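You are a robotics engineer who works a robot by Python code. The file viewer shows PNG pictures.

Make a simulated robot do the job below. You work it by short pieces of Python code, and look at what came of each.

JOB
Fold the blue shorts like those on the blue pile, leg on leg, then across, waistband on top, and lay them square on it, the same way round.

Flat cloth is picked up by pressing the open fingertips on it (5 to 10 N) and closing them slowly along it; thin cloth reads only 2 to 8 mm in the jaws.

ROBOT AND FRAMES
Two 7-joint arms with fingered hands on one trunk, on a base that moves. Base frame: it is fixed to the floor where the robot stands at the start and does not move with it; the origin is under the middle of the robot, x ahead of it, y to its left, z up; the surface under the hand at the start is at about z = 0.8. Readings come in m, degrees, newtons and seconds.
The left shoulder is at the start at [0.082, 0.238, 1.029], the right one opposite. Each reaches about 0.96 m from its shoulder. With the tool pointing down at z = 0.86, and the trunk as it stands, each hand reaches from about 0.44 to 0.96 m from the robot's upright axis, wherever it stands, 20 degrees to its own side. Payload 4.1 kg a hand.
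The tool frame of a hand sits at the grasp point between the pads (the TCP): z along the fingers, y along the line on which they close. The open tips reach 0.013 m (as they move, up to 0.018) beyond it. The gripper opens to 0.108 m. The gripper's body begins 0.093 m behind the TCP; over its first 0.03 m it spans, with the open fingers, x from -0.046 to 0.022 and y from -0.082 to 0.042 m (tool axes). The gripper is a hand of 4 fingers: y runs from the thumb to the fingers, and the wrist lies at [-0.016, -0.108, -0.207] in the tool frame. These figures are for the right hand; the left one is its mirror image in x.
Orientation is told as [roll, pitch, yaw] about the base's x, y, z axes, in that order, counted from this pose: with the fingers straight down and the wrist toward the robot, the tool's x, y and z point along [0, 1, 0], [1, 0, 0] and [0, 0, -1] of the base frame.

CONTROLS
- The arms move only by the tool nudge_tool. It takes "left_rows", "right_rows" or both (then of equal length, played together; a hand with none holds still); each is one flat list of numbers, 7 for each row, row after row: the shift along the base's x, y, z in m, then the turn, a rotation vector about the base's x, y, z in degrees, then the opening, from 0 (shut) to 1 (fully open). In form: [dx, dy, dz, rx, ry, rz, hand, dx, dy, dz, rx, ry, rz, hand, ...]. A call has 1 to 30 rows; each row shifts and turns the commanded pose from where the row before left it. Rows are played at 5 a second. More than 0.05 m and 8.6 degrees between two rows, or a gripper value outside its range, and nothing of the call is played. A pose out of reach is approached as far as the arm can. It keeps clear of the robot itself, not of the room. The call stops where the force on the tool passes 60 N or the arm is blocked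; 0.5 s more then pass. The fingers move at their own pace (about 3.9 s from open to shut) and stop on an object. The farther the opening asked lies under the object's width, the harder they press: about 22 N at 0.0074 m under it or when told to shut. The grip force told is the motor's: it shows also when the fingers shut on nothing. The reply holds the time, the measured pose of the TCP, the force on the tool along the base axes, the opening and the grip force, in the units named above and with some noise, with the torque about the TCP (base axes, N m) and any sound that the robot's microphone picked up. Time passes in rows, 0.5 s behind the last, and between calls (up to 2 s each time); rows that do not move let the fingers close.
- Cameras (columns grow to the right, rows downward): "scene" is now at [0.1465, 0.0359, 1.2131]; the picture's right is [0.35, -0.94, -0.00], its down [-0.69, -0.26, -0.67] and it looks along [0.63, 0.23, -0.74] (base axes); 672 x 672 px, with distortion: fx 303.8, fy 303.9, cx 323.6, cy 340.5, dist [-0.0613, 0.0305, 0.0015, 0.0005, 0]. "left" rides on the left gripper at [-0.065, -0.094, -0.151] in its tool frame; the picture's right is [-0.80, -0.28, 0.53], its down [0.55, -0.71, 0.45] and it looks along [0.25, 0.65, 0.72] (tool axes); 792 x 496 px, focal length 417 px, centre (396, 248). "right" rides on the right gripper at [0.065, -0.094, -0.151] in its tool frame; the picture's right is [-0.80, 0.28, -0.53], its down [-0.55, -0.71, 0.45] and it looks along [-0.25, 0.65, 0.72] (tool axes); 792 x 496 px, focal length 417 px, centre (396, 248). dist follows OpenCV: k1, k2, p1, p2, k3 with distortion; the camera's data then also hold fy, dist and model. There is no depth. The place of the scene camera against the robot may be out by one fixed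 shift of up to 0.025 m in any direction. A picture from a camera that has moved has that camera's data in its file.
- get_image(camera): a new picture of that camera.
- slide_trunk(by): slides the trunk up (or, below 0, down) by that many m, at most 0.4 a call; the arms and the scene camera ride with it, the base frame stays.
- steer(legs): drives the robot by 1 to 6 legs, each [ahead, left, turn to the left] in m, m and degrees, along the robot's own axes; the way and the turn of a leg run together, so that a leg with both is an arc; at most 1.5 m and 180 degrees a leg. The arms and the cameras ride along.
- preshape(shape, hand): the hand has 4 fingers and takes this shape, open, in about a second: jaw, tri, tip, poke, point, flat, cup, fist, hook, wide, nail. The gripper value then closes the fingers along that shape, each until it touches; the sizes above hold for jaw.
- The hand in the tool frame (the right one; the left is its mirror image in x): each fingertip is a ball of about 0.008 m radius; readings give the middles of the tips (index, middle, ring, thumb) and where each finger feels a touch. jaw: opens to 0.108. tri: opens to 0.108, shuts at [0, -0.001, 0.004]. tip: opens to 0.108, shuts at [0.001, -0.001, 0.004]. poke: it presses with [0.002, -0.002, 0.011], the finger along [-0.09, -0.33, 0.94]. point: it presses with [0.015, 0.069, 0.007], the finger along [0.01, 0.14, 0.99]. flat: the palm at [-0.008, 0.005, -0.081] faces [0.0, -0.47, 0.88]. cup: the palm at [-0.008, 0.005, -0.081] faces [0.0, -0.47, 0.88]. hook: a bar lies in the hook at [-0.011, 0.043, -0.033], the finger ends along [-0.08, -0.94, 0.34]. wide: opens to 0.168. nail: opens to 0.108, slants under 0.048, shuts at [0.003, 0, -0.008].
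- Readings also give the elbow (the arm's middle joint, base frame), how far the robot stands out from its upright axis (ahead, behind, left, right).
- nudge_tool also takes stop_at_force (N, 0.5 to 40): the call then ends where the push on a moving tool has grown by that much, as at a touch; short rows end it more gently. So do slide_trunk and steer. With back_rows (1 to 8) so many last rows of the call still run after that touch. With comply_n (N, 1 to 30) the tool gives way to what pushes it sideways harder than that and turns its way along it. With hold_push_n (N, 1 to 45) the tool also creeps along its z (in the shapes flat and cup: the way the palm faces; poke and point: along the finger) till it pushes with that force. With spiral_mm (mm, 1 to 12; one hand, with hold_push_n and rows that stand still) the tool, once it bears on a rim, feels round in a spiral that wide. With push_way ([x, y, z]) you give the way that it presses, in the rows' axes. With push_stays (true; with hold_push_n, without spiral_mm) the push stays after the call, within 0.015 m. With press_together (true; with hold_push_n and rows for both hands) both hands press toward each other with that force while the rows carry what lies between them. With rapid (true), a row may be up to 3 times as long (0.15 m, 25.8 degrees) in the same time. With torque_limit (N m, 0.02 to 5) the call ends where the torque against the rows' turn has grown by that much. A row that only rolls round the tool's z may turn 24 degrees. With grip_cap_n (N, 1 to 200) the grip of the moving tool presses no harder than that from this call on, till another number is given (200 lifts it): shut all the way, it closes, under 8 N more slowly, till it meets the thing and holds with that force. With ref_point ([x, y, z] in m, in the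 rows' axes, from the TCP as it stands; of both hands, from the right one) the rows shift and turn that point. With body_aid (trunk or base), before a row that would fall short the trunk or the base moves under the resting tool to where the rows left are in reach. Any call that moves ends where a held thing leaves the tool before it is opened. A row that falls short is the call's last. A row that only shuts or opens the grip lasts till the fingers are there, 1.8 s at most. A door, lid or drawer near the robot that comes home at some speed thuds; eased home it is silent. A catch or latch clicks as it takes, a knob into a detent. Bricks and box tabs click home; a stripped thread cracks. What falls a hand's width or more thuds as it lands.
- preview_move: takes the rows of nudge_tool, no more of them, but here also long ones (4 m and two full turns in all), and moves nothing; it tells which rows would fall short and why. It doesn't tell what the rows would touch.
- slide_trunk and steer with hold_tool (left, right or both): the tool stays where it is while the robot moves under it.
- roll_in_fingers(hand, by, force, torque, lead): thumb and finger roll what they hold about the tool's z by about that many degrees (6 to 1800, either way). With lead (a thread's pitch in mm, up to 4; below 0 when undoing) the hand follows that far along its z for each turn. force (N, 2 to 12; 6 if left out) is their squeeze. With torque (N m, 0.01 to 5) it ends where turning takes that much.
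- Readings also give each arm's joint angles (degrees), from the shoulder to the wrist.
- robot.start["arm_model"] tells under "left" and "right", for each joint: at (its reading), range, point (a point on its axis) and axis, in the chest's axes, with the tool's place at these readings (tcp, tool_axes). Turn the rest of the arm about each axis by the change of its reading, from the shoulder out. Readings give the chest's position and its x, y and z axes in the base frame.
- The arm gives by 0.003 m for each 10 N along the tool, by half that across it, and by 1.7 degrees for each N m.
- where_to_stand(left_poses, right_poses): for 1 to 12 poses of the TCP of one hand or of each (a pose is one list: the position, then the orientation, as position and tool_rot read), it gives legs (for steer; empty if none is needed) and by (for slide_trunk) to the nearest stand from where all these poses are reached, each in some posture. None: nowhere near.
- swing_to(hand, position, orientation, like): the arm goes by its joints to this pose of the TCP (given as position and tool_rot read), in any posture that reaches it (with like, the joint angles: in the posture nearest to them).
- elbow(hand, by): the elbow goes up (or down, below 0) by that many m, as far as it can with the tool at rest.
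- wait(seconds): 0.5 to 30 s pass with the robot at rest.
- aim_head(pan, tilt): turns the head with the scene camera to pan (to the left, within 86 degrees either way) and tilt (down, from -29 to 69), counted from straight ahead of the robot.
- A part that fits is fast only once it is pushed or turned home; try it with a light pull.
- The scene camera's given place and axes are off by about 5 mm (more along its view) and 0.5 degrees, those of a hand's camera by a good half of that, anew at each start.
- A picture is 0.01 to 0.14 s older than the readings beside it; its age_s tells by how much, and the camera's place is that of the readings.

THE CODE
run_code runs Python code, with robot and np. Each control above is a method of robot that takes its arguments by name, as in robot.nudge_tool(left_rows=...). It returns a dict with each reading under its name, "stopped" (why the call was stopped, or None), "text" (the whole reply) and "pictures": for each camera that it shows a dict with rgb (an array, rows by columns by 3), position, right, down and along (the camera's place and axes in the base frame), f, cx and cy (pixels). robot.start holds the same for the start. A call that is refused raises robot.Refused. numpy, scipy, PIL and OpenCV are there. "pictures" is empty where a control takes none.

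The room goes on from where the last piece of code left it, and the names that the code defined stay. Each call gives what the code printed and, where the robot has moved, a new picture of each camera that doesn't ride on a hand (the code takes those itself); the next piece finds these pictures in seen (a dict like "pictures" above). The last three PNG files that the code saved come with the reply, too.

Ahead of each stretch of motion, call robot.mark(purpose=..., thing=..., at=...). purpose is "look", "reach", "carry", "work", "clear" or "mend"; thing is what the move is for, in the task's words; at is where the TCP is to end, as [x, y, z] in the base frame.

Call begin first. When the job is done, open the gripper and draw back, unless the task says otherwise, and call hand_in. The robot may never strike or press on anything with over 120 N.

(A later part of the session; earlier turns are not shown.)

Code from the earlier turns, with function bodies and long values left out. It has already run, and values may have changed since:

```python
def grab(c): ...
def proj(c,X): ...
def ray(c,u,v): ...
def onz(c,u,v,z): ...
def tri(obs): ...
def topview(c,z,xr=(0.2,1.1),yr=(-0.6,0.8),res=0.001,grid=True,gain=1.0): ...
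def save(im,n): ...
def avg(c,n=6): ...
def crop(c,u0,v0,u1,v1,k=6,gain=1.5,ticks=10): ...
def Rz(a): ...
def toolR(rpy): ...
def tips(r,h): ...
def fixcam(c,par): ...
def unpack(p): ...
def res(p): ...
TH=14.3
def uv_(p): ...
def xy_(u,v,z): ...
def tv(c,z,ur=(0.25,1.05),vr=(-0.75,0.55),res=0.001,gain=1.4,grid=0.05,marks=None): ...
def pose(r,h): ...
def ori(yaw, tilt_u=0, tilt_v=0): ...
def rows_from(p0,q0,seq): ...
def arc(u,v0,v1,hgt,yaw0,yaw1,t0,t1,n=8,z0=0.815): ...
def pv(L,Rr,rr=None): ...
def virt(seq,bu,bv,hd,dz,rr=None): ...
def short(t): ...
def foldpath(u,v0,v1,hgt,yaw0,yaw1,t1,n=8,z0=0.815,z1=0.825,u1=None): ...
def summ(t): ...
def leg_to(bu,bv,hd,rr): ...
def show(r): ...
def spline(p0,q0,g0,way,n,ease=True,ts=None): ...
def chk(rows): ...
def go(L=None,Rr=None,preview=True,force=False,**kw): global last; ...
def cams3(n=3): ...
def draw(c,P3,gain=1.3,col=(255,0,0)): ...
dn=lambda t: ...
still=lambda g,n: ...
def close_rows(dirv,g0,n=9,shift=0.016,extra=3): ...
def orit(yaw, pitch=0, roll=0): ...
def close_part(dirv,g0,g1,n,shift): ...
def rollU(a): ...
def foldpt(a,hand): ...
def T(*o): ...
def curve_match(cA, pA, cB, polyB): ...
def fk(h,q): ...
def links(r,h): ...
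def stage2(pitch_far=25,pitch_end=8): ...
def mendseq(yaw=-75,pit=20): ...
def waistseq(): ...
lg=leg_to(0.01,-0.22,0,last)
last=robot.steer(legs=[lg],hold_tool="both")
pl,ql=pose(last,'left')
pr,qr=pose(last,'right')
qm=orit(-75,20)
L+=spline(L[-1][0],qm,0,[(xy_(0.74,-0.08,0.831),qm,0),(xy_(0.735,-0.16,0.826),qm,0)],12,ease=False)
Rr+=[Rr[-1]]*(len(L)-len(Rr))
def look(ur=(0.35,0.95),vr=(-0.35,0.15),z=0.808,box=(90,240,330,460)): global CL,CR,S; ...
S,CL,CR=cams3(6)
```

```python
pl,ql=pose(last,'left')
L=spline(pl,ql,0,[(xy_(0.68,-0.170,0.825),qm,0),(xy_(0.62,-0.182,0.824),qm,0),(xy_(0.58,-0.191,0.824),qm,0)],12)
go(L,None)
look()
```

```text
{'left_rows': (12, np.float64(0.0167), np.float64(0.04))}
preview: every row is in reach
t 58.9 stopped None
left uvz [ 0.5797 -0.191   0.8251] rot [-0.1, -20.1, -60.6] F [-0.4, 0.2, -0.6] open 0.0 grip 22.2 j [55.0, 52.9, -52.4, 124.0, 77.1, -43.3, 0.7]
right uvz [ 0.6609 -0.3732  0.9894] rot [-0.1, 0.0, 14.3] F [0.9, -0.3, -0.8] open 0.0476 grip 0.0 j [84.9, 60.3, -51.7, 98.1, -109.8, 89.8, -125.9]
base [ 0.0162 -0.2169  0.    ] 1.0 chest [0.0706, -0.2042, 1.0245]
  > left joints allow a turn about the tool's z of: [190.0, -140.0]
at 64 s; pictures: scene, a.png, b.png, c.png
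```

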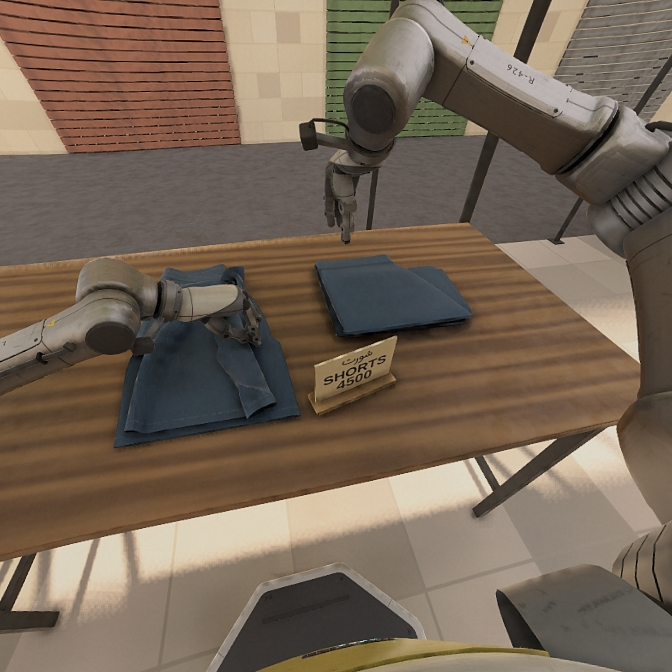

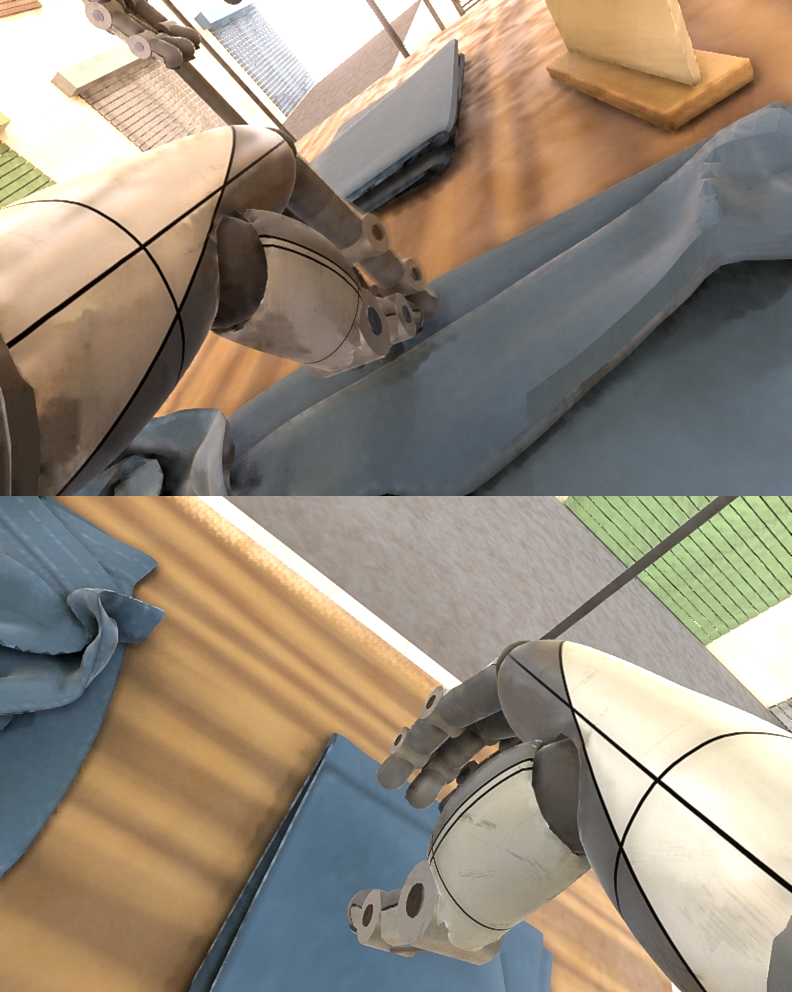

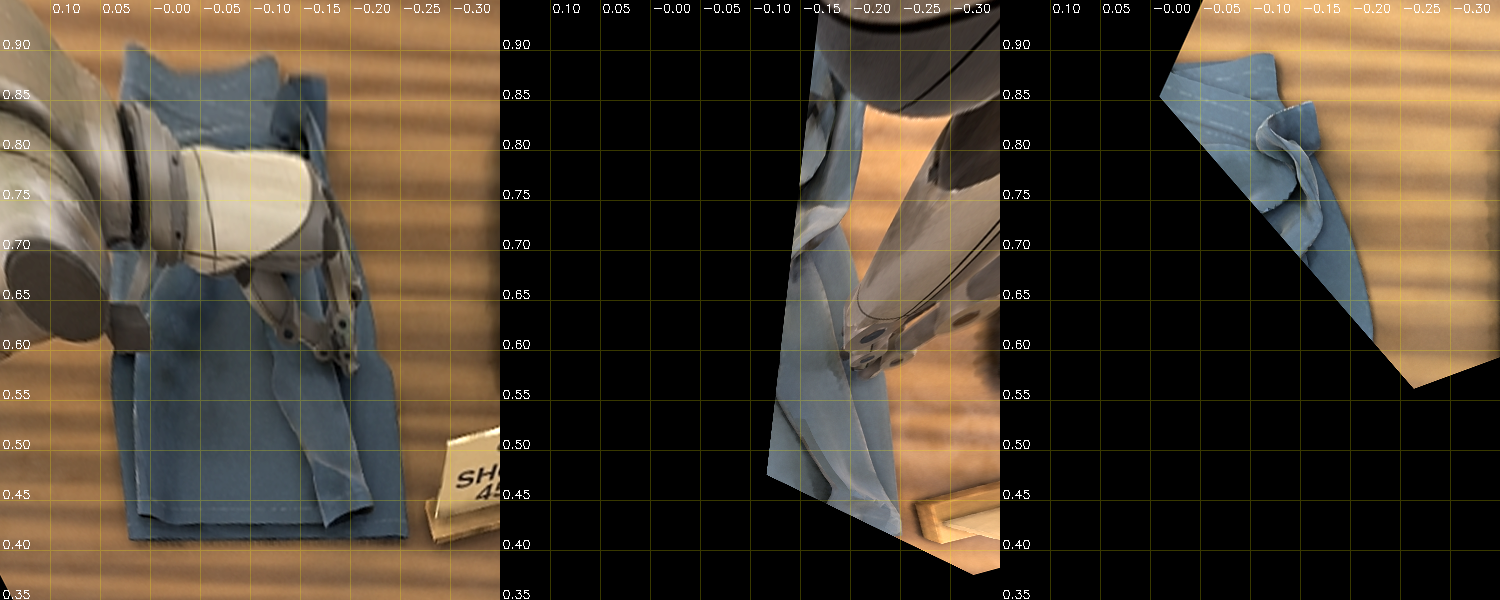

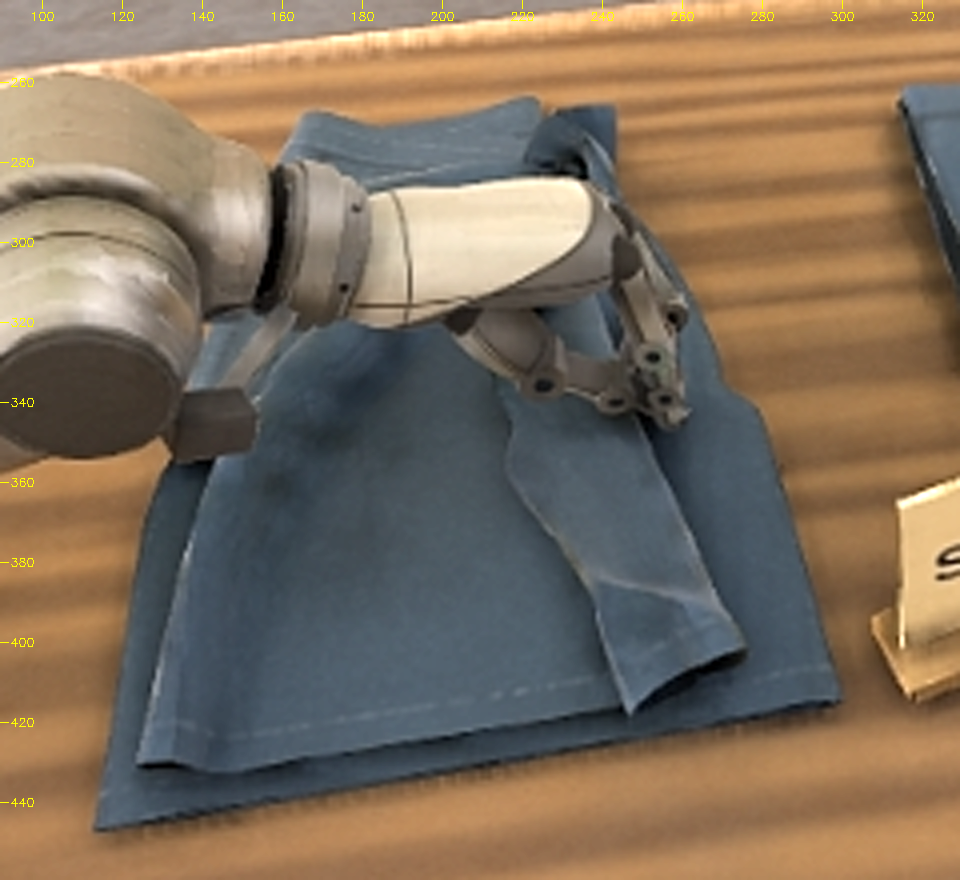

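```python
S,CL,CR=cams3(6)
S5,CL5,CR5=S,CL,CR
save(crop(CR,0,40,200,260,k=6,gain=1.6,ticks=20),'a.png')
save(crop(CL,480,60,792,496,k=3,gain=1.8,ticks=20),'b.png')
save(np.hstack([crop(S,205,250,265,310,k=12,gain=2.0,ticks=10),crop(S,225,365,285,425,k=12,gain=2.0,ticks=10)]),'c.png')
print(T((CL,716,263),(S,239,388)),T((CR,164,114),(S,243,266)))
```

```text
(array([ 0.4667, -0.1667,  0.8281]), [(np.float64(-6.4), np.float64(-2.1)), (np.float64(-0.4), np.float64(0.8))]) (array([ 0.8216, -0.1774,  0.8395]), [(np.float64(2.0), np.float64(3.7)), (np.float64(-1.2), np.float64(-0.7))])
at 74 s; pictures: a.png, b.png, c.png
```

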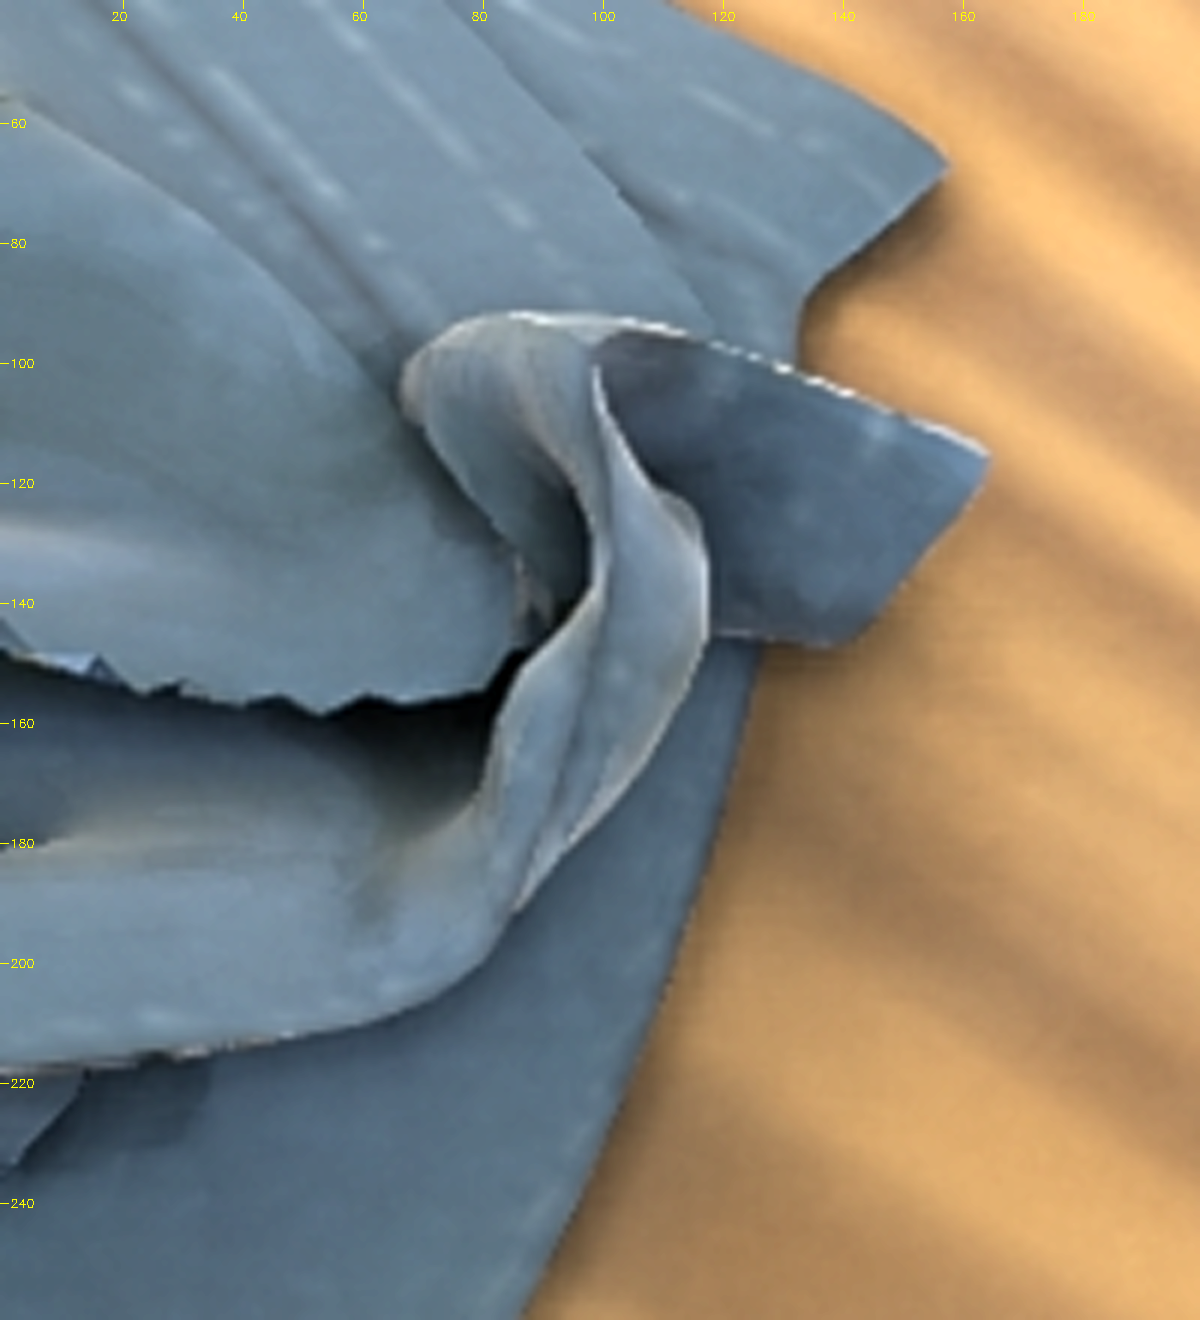

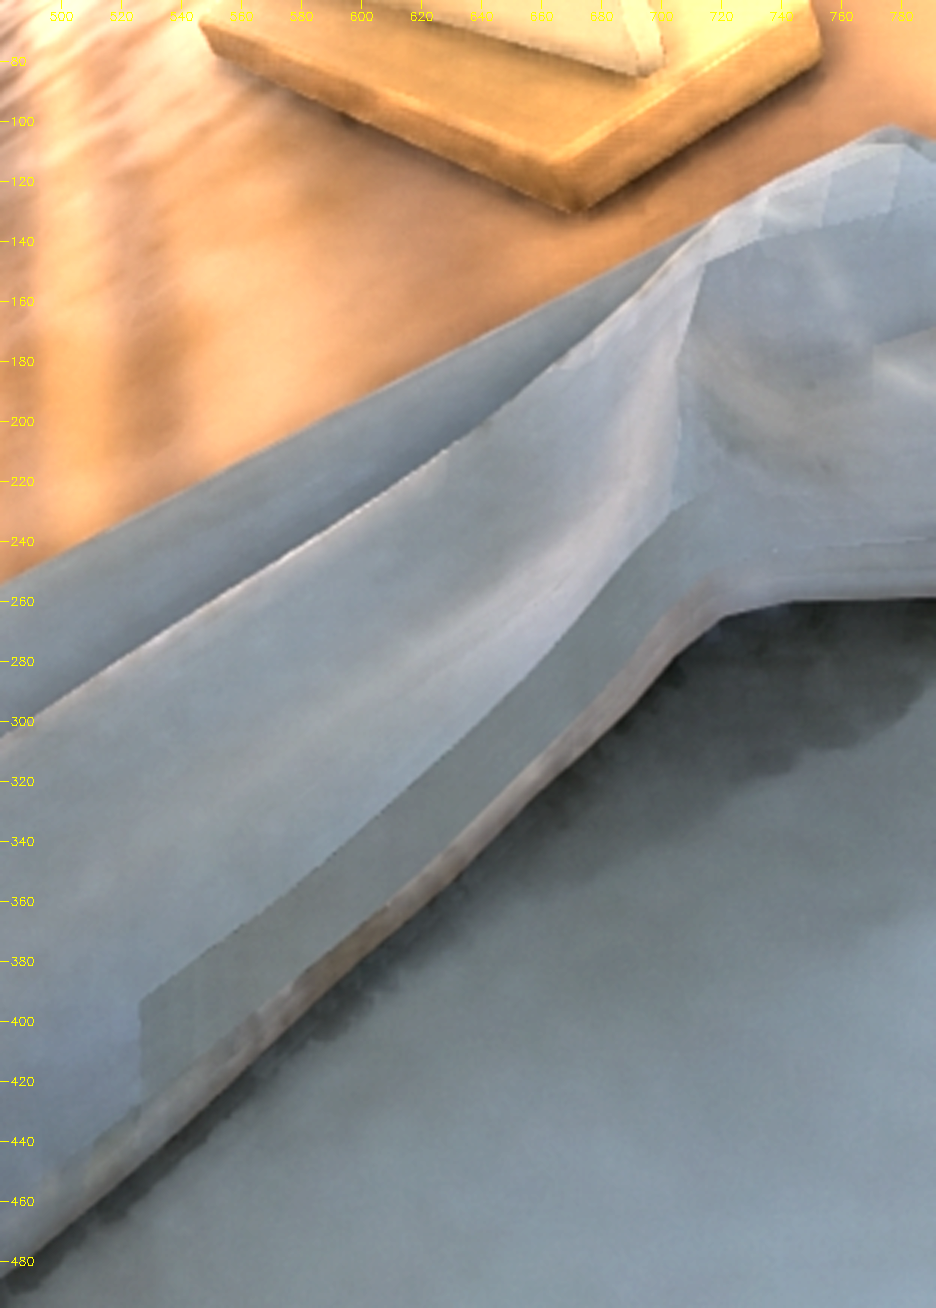

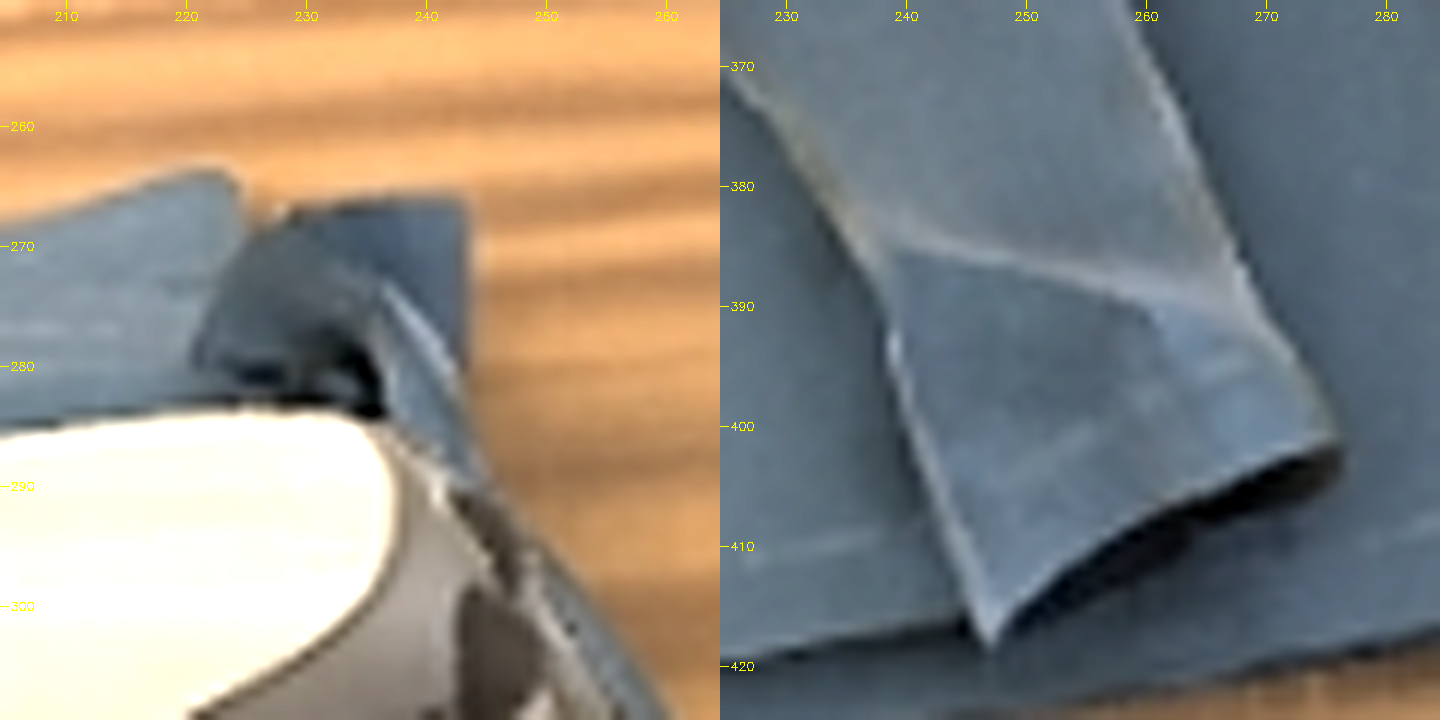

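```python
topS=[(243,266),(238,265.6),(232,266.2),(227,267.5),(223,272),(220.5,278)]
for p in [(164,114),(150,108),(135,102),(118,96),(100,92),(85,91),(72,97),(66,105)]: print('top',p,curve_match(CR,p,S,topS))
edgeS=[(243.3,266),(243.5,274),(243.5,283)]
for p in [(155,127),(141,146)]: print('edge',p,curve_match(CR,p,S,edgeS))
bunS=[(236,273),(240,278),(243,285),(246,290),(253,300)]
for p in [(99,100),(108,119),(117,135),(112,160),(95,180),(85,192)]: print('bunch',p,curve_match(CR,p,S,bunS))
hemS=[(224,368),(232,379),(238.5,389),(240,396),(243,407),(247,418)]
for p in [(560,400),(640,335),(716,265),(750,260),(790,259)]: print('hem',p,curve_match(CL,p,S,hemS))
def redo(yawA=35,pitA=25):
    L=[(xy_(0.455,-0.14,0.87),orit(-80,25),0.5),(xy_(0.455,-0.21,0.83),orit(-80,25),0.5),(xy_(0.452,-0.19,0.88),orit(-80,20),0),(xy_(0.452,-0.08,0.98),orit(-70,10),0),(xy_(0.452,0.03,1.07),orit(-65,5),0),(xy_(0.452,-0.10,0.96),orit(-70,-5),0),(xy_(0.452,-0.21,0.84),orit(-75,-12),0)]
    Rr=[(xy_(0.82,-0.157,0.88),orit(25,0),0.3),(xy_(0.815,-0.158,0.832),orit(25,0),0.3),(xy_(0.84,-0.12,0.86),orit(28,10),0),(xy_(0.865,-0.05,0.91),orit(yawA,pitA*.8),0),(xy_(0.872,0.035,0.965),orit(yawA,pitA),0),(xy_(0.872,-0.04,0.90),orit(yawA,pitA),0),(xy_(0.872,-0.10,0.84),orit(yawA,pitA),0)]
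    return L,Rr
b0=uv_(np.r_[last['robot x, y, heading'][:2],0]); h0=last['robot x, y, heading'][2]-TH
for st_ in [(b0[0],b0[1],h0,0),(b0[0],b0[1],12,0),(b0[0],b0[1],22,0),(0.02,-0.15,12,0),(0.02,-0.15,22,0),(0.02,-0.12,30,0)]:
    for ya,pa in [(35,25),(25,35),(20,15)]:
        L,Rr=redo(ya,pa)
        print(np.round(st_,2),ya,pa,summ(pv(virt(L,*st_),virt(Rr,*st_))))
```

```text
top (164, 114) (array([ 0.8272, -0.1724,  0.8355]), np.float64(0.0))
top (150, 108) (array([ 0.8196, -0.1644,  0.841 ]), np.float64(0.0))
top (135, 102) (array([ 0.8124, -0.1561,  0.8455]), np.float64(0.0))
top (118, 96) (array([ 0.8063, -0.1463,  0.8475]), np.float64(0.0))
top (100, 92) (array([ 0.8075, -0.1311,  0.8375]), np.float64(1.1))
top (85, 91) (array([ 0.7912, -0.1317,  0.8495]), np.float64(2.4))
top (72, 97) (array([ 0.7733, -0.1362,  0.859 ]), np.float64(1.6))
top (66, 105) (array([ 0.7579, -0.1446,  0.869 ]), np.float64(0.0))
edge (155, 127) (array([ 0.7976, -0.1828,  0.8515]), np.float64(0.0))
edge (141, 146) (array([ 0.7881, -0.1799,  0.833 ]), np.float64(0.0))
bunch (99, 100) (array([ 0.783 , -0.1484,  0.8605]), np.float64(10.3))
bunch (108, 119) (array([ 0.7785, -0.1589,  0.853 ]), np.float64(3.9))
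bunch (117, 135) (array([ 0.7773, -0.1673,  0.8435]), np.float64(0.0))
bunch (112, 160) (array([ 0.7621, -0.1751,  0.834 ]), np.float64(0.0))
bunch (95, 180) (array([ 0.7383, -0.1802,  0.8375]), np.float64(0.1))
bunch (85, 192) (array([ 0.7247, -0.1835,  0.8405]), np.float64(0.0))
hem (560, 400) (array([ 0.5173, -0.1436,  0.8175]), np.float64(0.0))
hem (640, 335) (array([ 0.4904, -0.1571,  0.8185]), np.float64(0.1))
hem (716, 265) (array([ 0.4657, -0.1665,  0.826 ]), np.float64(0.1))
hem (750, 260) (array([ 0.458 , -0.1675,  0.8225]), np.float64(0.0))
hem (790, 259) (array([ 0.4493, -0.1692,  0.816 ]), np.float64(0.1))
[ 0.02 -0.22  1.    0.  ] 35 25 r[4,5,6] joint 7 at its end (1 is at the should 0.013
[ 0.02 -0.22  1.    0.  ] 25 35 every row is in reach
[ 0.02 -0.22  1.    0.  ] 20 15 r[5,6] joint 4, 7 at its end (1 is at the sho 0.071
[ 0.02 -0.22 12.    0.  ] 35 25 every row is in reach
[ 0.02 -0.22 12.    0.  ] 25 35 every row is in reach
[ 0.02 -0.22 12.    0.  ] 20 15 every row is in reach
[ 2.0e-02 -2.2e-01  2.2e+01  0.0e+00] 35 25 every row is in reach
[ 2.0e-02 -2.2e-01  2.2e+01  0.0e+00] 25 35 every row is in reach
[ 2.0e-02 -2.2e-01  2.2e+01  0.0e+00] 20 15 every row is in reach
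[ 0.02 -0.15 12.    0.  ] 35 25 every row is in reach
[ 0.02 -0.15 12.    0.  ] 25 35 every row is in reach
[ 0.02 -0.15 12.    0.  ] 20 15 every row is in reach
[ 2.0e-02 -1.5e-01  2.2e+01  0.0e+00] 35 25 every row is in reach
[ 2.0e-02 -1.5e-01  2.2e+01  0.0e+00] 25 35 every row is in reach
[ 2.0e-02 -1.5e-01  2.2e+01  0.0e+00] 20 15 every row is in reach
[ 2.0e-02 -1.2e-01  3.0e+01  0.0e+00] 35 25 every row is in reach
[ 2.0e-02 -1.2e-01  3.0e+01  0.0e+00] 25 35 every row is in reach
[ 2.0e-02 -1.2e-01  3.0e+01  0.0e+00] 20 15 every row is in reach
at 82 s; pictures: scene
```

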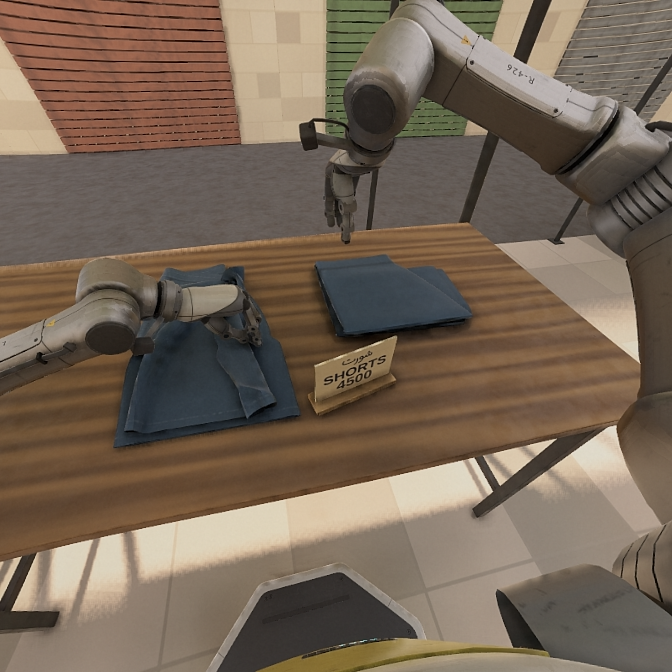

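```python
pl,ql=pose(last,'left'); pr,qr=pose(last,'right')
robot.mark(purpose="mend",thing="blue shorts, top leg's hem edge and waist corner",at=[float(x) for x in xy_(0.465,-0.21,0.835)])
qH=orit(-80,25); GH=0.05/0.108; GA=0.04/0.108; qA=orit(28,0)
n=14
L=spline(pl,ql,0,[(xy_(0.56,-0.185,0.868),orit(-76,21),0.15),(xy_(0.49,-0.165,0.868),qH,GH),(xy_(0.466,-0.162,0.846),qH,GH)],n)
Rr=spline(pr,qr,0.45,[(xy_(0.77,-0.22,0.95),orit(20,0),GA),(xy_(0.818,-0.157,0.885),qA,GA)],n)
go(L,Rr)
S,CL,CR=cams3(4)
tl=tips(last,'left'); tr=tips(last,'right'); print(uv_(tl).round(4)); print(uv_(tr).round(4))
dz=lambda t,z:[np.r_[p[:2],z] for p in t]
save(np.vstack([draw(CL,list(tl)),draw(CR,list(tr)+dz(tr,0.83))]),'a.png')
save(crop(CR,220,230,520,480,k=4,gain=1.5,ticks=20),'b.png')
save(crop(S,130,210,330,450,k=5,gain=1.7,ticks=20),'c.png')
```

```text
{'left_rows': (14, np.float64(0.0158), np.float64(1.08)), 'right_rows': (14, np.float64(0.0259), np.float64(2.78))}
preview: every row is in reach
t 87.2 stopped None
left uvz [ 0.4662 -0.1614  0.8459] rot [0.2, -24.8, -65.9] F [-1.3, -0.5, 0.7] open 0.0476 grip 0.1 j [45.2, 63.7, -46.5, 143.2, 76.7, -38.5, 2.7]
right uvz [ 0.8177 -0.1566  0.8856] rot [0.1, 0.2, 42.4] F [0.6, 0.2, -2.4] open 0.04 grip 0.1 j [86.8, 23.0, -55.0, 46.1, -110.5, 65.2, -168.3]
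base [ 0.0162 -0.2169  0.    ] 1.0 chest [0.0705, -0.2029, 1.0245]
  > left joints allow a turn about the tool's z of: [210.0, 0.0]
  > right joints allow a turn about the tool's z of: [70.0, 0.0]
[[ 0.4628 -0.1932  0.8555]
 [ 0.4806 -0.1906  0.8554]
 [ 0.4991 -0.1861  0.8601]
 [ 0.4638 -0.1321  0.8297]]
[[ 0.8379 -0.1356  0.8817]
 [ 0.8468 -0.1522  0.8817]
 [ 0.8547 -0.1672  0.885 ]
 [ 0.7928 -0.1721  0.8829]]
at 87 s; pictures: scene, a.png, b.png, c.png
```

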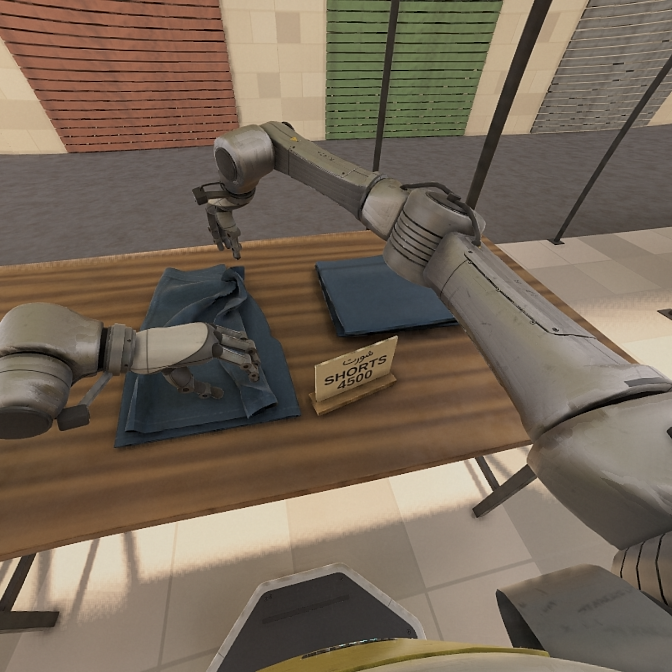

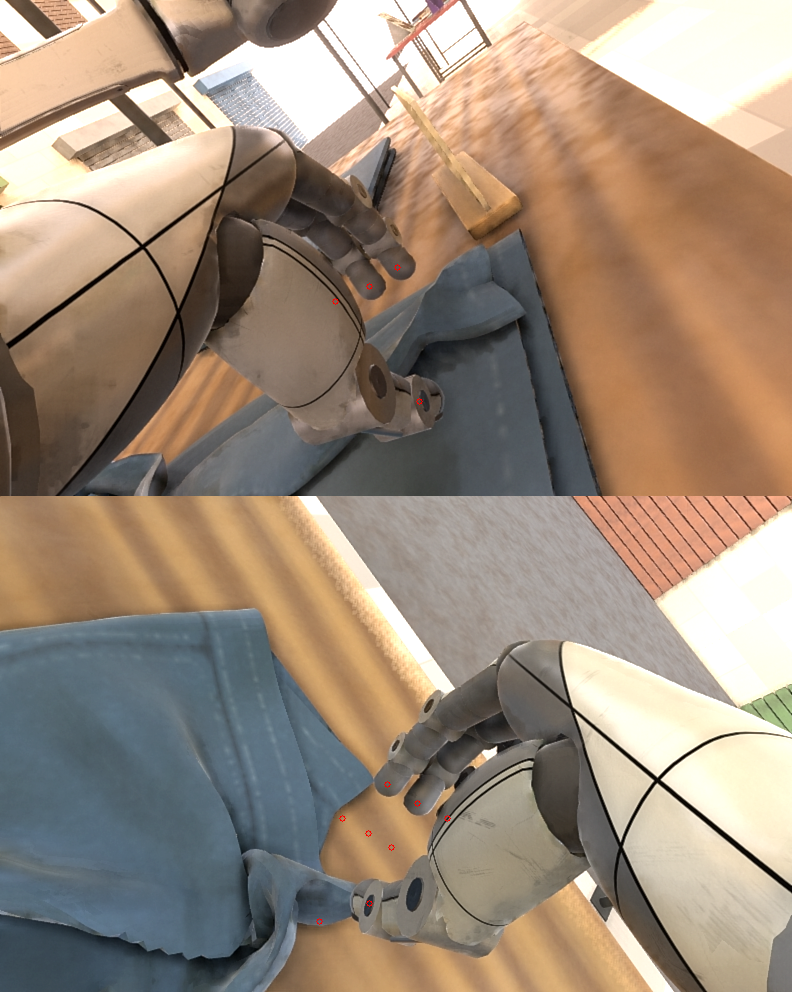

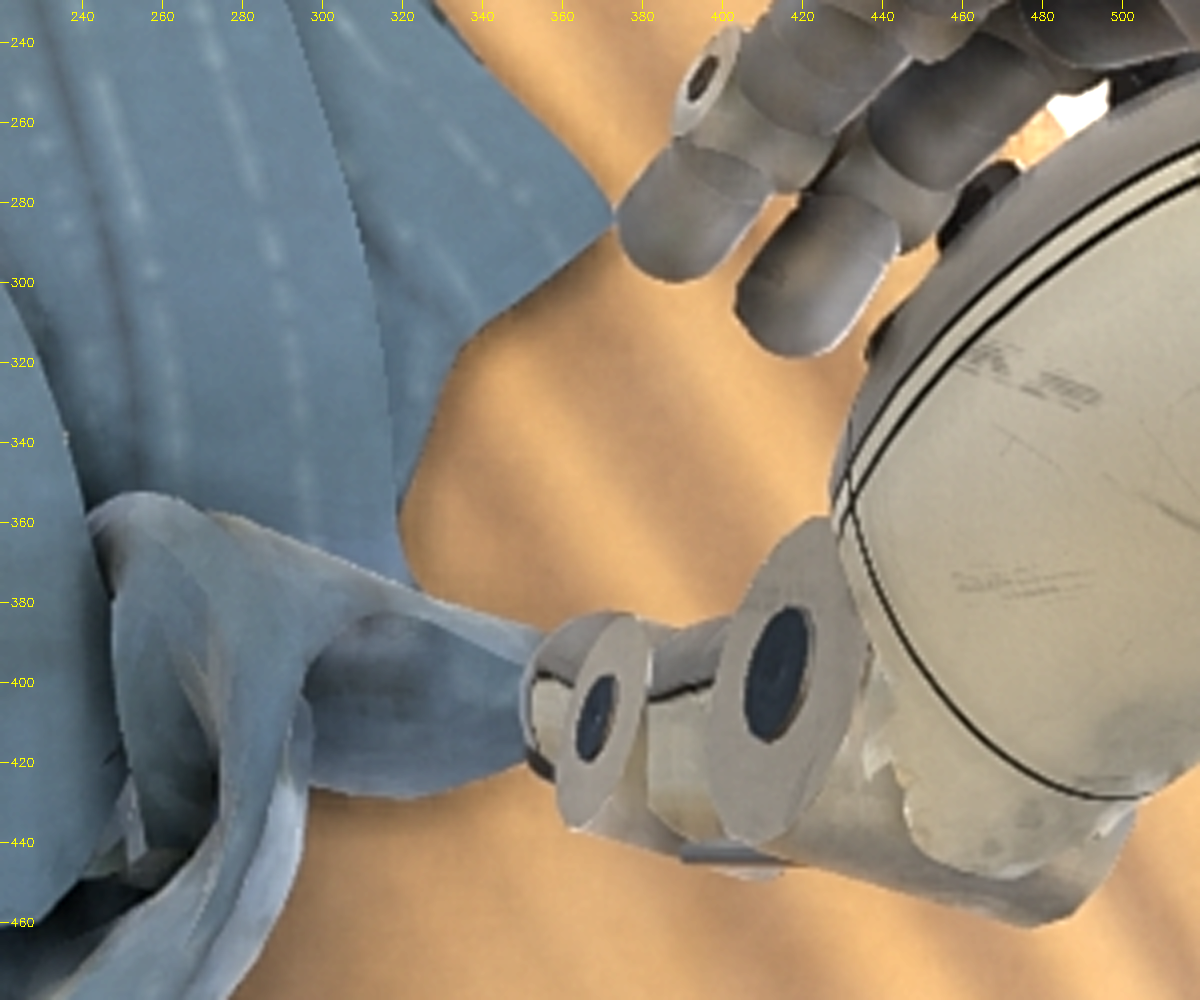

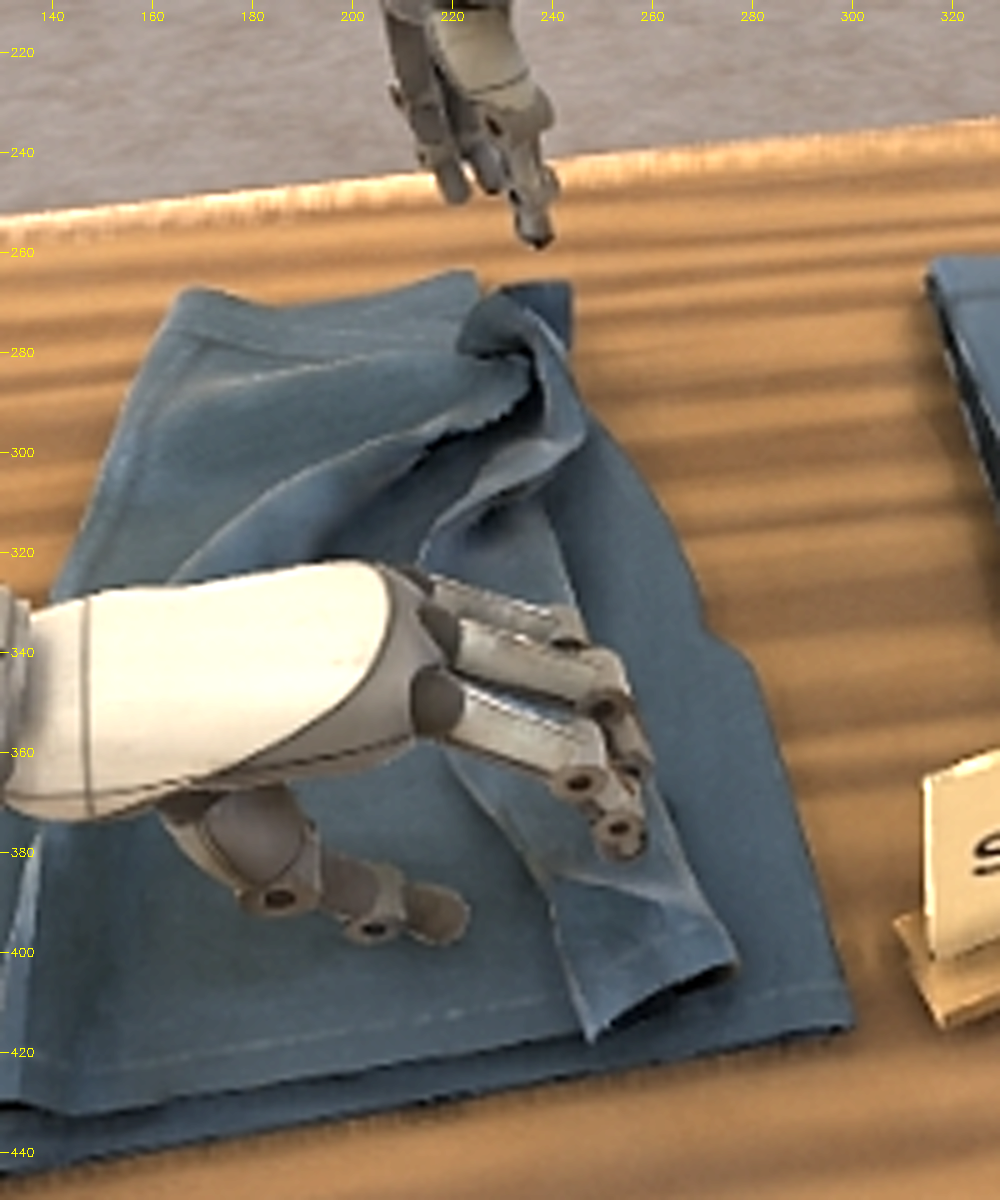

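```python
topR=[(258,352),(275,358),(300,368),(325,379),(355,387),(385,395)]
for p in [(164,114),(150,108),(135,102),(118,96),(100,92)]: print('top',p,curve_match(CR5,p,CR,topR),curve_match(CR5,p,S,[(243.3,266),(238,265.8),(232,266.5),(227,268)]))
botR=[(296,426),(320,429),(335,426),(352,420),(370,414)]
for p in [(141,146),(130,145),(120,145)]: print('bot',p,curve_match(CR5,p,CR,botR))
print('bottom leg corner',T((CR5,157,67),(CR,373,283),(S,224,264)))
print('hem corner',T((CL,525,313),(S,247.5,417.5)))
for p in [(505,325),(490,333),(470,339),(450,342),(430,344),(420,352)]: print('hem',p,curve_match(CL,p,S,hemS))
print('bottom hem corner',T((CL,520,229),(S,299.5,415)))
save(crop(CL,360,210,580,450,k=5,gain=1.7,ticks=20),'a.png')
```

```text
top (164, 114) (array([ 0.8213, -0.1754,  0.8425]), np.float64(0.1)) (array([ 0.828 , -0.172 ,  0.8345]), np.float64(0.0))
top (150, 108) (array([ 0.8121, -0.1686,  0.85  ]), np.float64(0.0)) (array([ 0.8204, -0.1639,  0.84  ]), np.float64(0.0))
top (135, 102) (array([ 0.803 , -0.1619,  0.857 ]), np.float64(0.3)) (array([ 0.8136, -0.1554,  0.844 ]), np.float64(0.0))
top (118, 96) (array([ 0.7943, -0.1544,  0.8625]), np.float64(0.3)) (array([ 0.8082, -0.145 ,  0.845 ]), np.float64(0.0))
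top (100, 92) (array([ 0.7877, -0.1455,  0.863 ]), np.float64(0.3)) (array([ 0.792 , -0.1424,  0.8575]), np.float64(1.9))
bot (141, 146) (array([ 0.7961, -0.1752,  0.8215]), np.float64(0.3))
bot (130, 145) (array([ 0.79 , -0.17 ,  0.823]), np.float64(0.0))
bot (120, 145) (array([ 0.7848, -0.1653,  0.823 ]), np.float64(2.3))
bottom leg corner (array([ 0.8911, -0.1246,  0.8091]), [(np.float64(-0.3), np.float64(2.2)), (np.float64(1.0), np.float64(-0.9)), (np.float64(-0.3), np.float64(-0.4))])
hem corner (array([ 0.4206, -0.1758,  0.8117]), [(np.float64(-2.1), np.float64(-0.2)), (np.float64(-0.0), np.float64(0.6))])
hem (505, 325) (array([ 0.4301, -0.1727,  0.812 ]), np.float64(0.0))
hem (490, 333) (array([ 0.4376, -0.1706,  0.813 ]), np.float64(0.0))
hem (470, 339) (array([ 0.4464, -0.1684,  0.8165]), np.float64(0.2))
hem (450, 342) (array([ 0.4546, -0.1669,  0.821 ]), np.float64(0.2))
hem (430, 344) (array([ 0.4628, -0.1661,  0.8255]), np.float64(0.0))
hem (420, 352) (array([ 0.4692, -0.165 ,  0.8245]), np.float64(0.0))
bottom hem corner (array([ 0.4139, -0.2559,  0.8047]), [(np.float64(-1.4), np.float64(-0.0)), (np.float64(-0.0), np.float64(0.6))])
at 87 s; pictures: a.png
```

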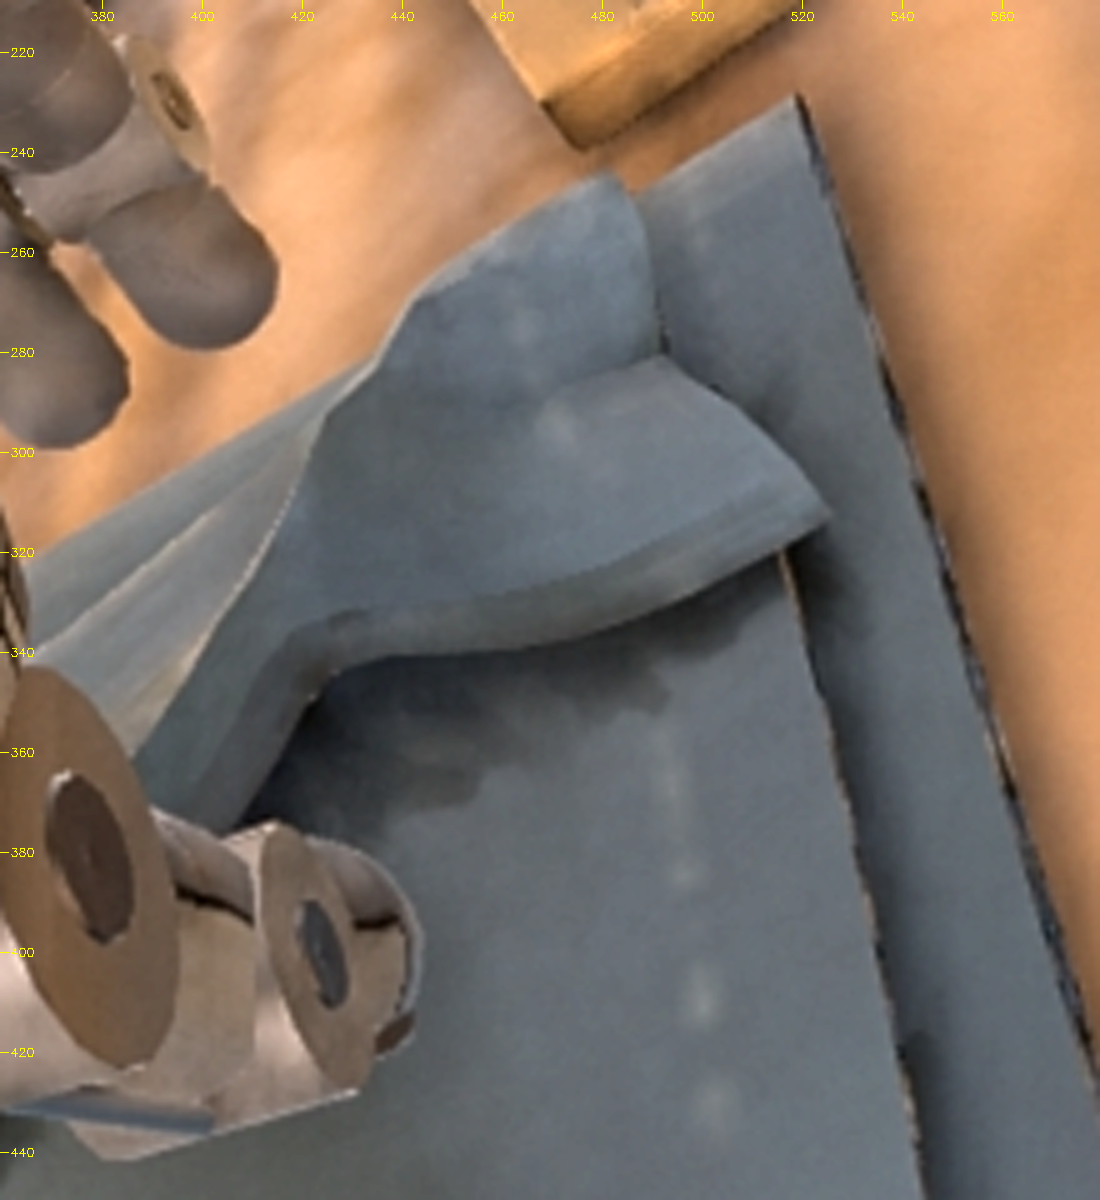

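```python
print('thumb joints',T((S,204,395.5),(CL,425,401)),T((S,185.5,389),(CL,377,380)))
pl,ql=pose(last,'left'); pr,qr=pose(last,'right')
qH=orit(-79,23); qA=orit(25,0)
L=spline(pl,ql,GH,[(xy_(0.466,-0.175,0.8335),qH,GH),(xy_(0.466,-0.195,0.8325),qH,GH),(xy_(0.466,-0.215,0.834),qH,GH)],12)
Rr=spline(pr,qr,GA,[(xy_(0.814,-0.162,0.872),qA,GA),(xy_(0.814,-0.162,0.843),qA,GA)],12)
go(L,Rr)
S,CL,CR=cams3(4)
tl=tips(last,'left'); tr=tips(last,'right'); print(uv_(tl).round(4)); print(uv_(tr).round(4))
save(crop(CL,320,210,580,470,k=4,gain=1.7,ticks=20),'a.png')
save(crop(CR,220,230,520,480,k=4,gain=1.5,ticks=20),'b.png')
save(crop(S,160,230,340,450,k=5,gain=1.7,ticks=20),'c.png')
```

```text
thumb joints (array([ 0.4503, -0.1171,  0.8449]), [(np.float64(0.1), np.float64(0.6)), (np.float64(-2.5), np.float64(-0.2))]) (array([ 0.443 , -0.1004,  0.8764]), [(np.float64(0.1), np.float64(0.5)), (np.float64(-2.7), np.float64(-0.1))])
{'left_rows': (12, np.float64(0.0065), np.float64(0.64)), 'right_rows': (12, np.float64(0.0046), np.float64(0.85))}
preview: every row is in reach
t 90.0 stopped None
left uvz [ 0.4666 -0.2161  0.8336] rot [0.2, -23.2, -64.8] F [-0.6, -0.6, 0.8] open 0.0478 grip 0.1 j [47.1, 52.2, -50.9, 141.8, 62.0, -46.3, 13.8]
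right uvz [ 0.8136 -0.1618  0.8424] rot [0.2, -0.1, 39.4] F [0.9, -0.9, -0.7] open 0.04 grip 0.0 j [83.6, 23.8, -57.6, 50.2, -113.6, 62.6, -161.8]
base [ 0.0162 -0.2169  0.    ] 1.0 chest [0.0707, -0.2032, 1.0245]
  > left joints allow a turn about the tool's z of: [220.0, -10.0]
  > right joints allow a turn about the tool's z of: [70.0, 0.0]
[[ 0.4639 -0.2482  0.8424]
 [ 0.4816 -0.2453  0.8422]
 [ 0.5001 -0.2405  0.8469]
 [ 0.4646 -0.186   0.8166]]
[[ 0.8349 -0.1418  0.8387]
 [ 0.8429 -0.1588  0.8386]
 [ 0.85   -0.1743  0.8419]
 [ 0.788  -0.1759  0.8395]]
at 90 s; pictures: scene, a.png, b.png, c.png
```

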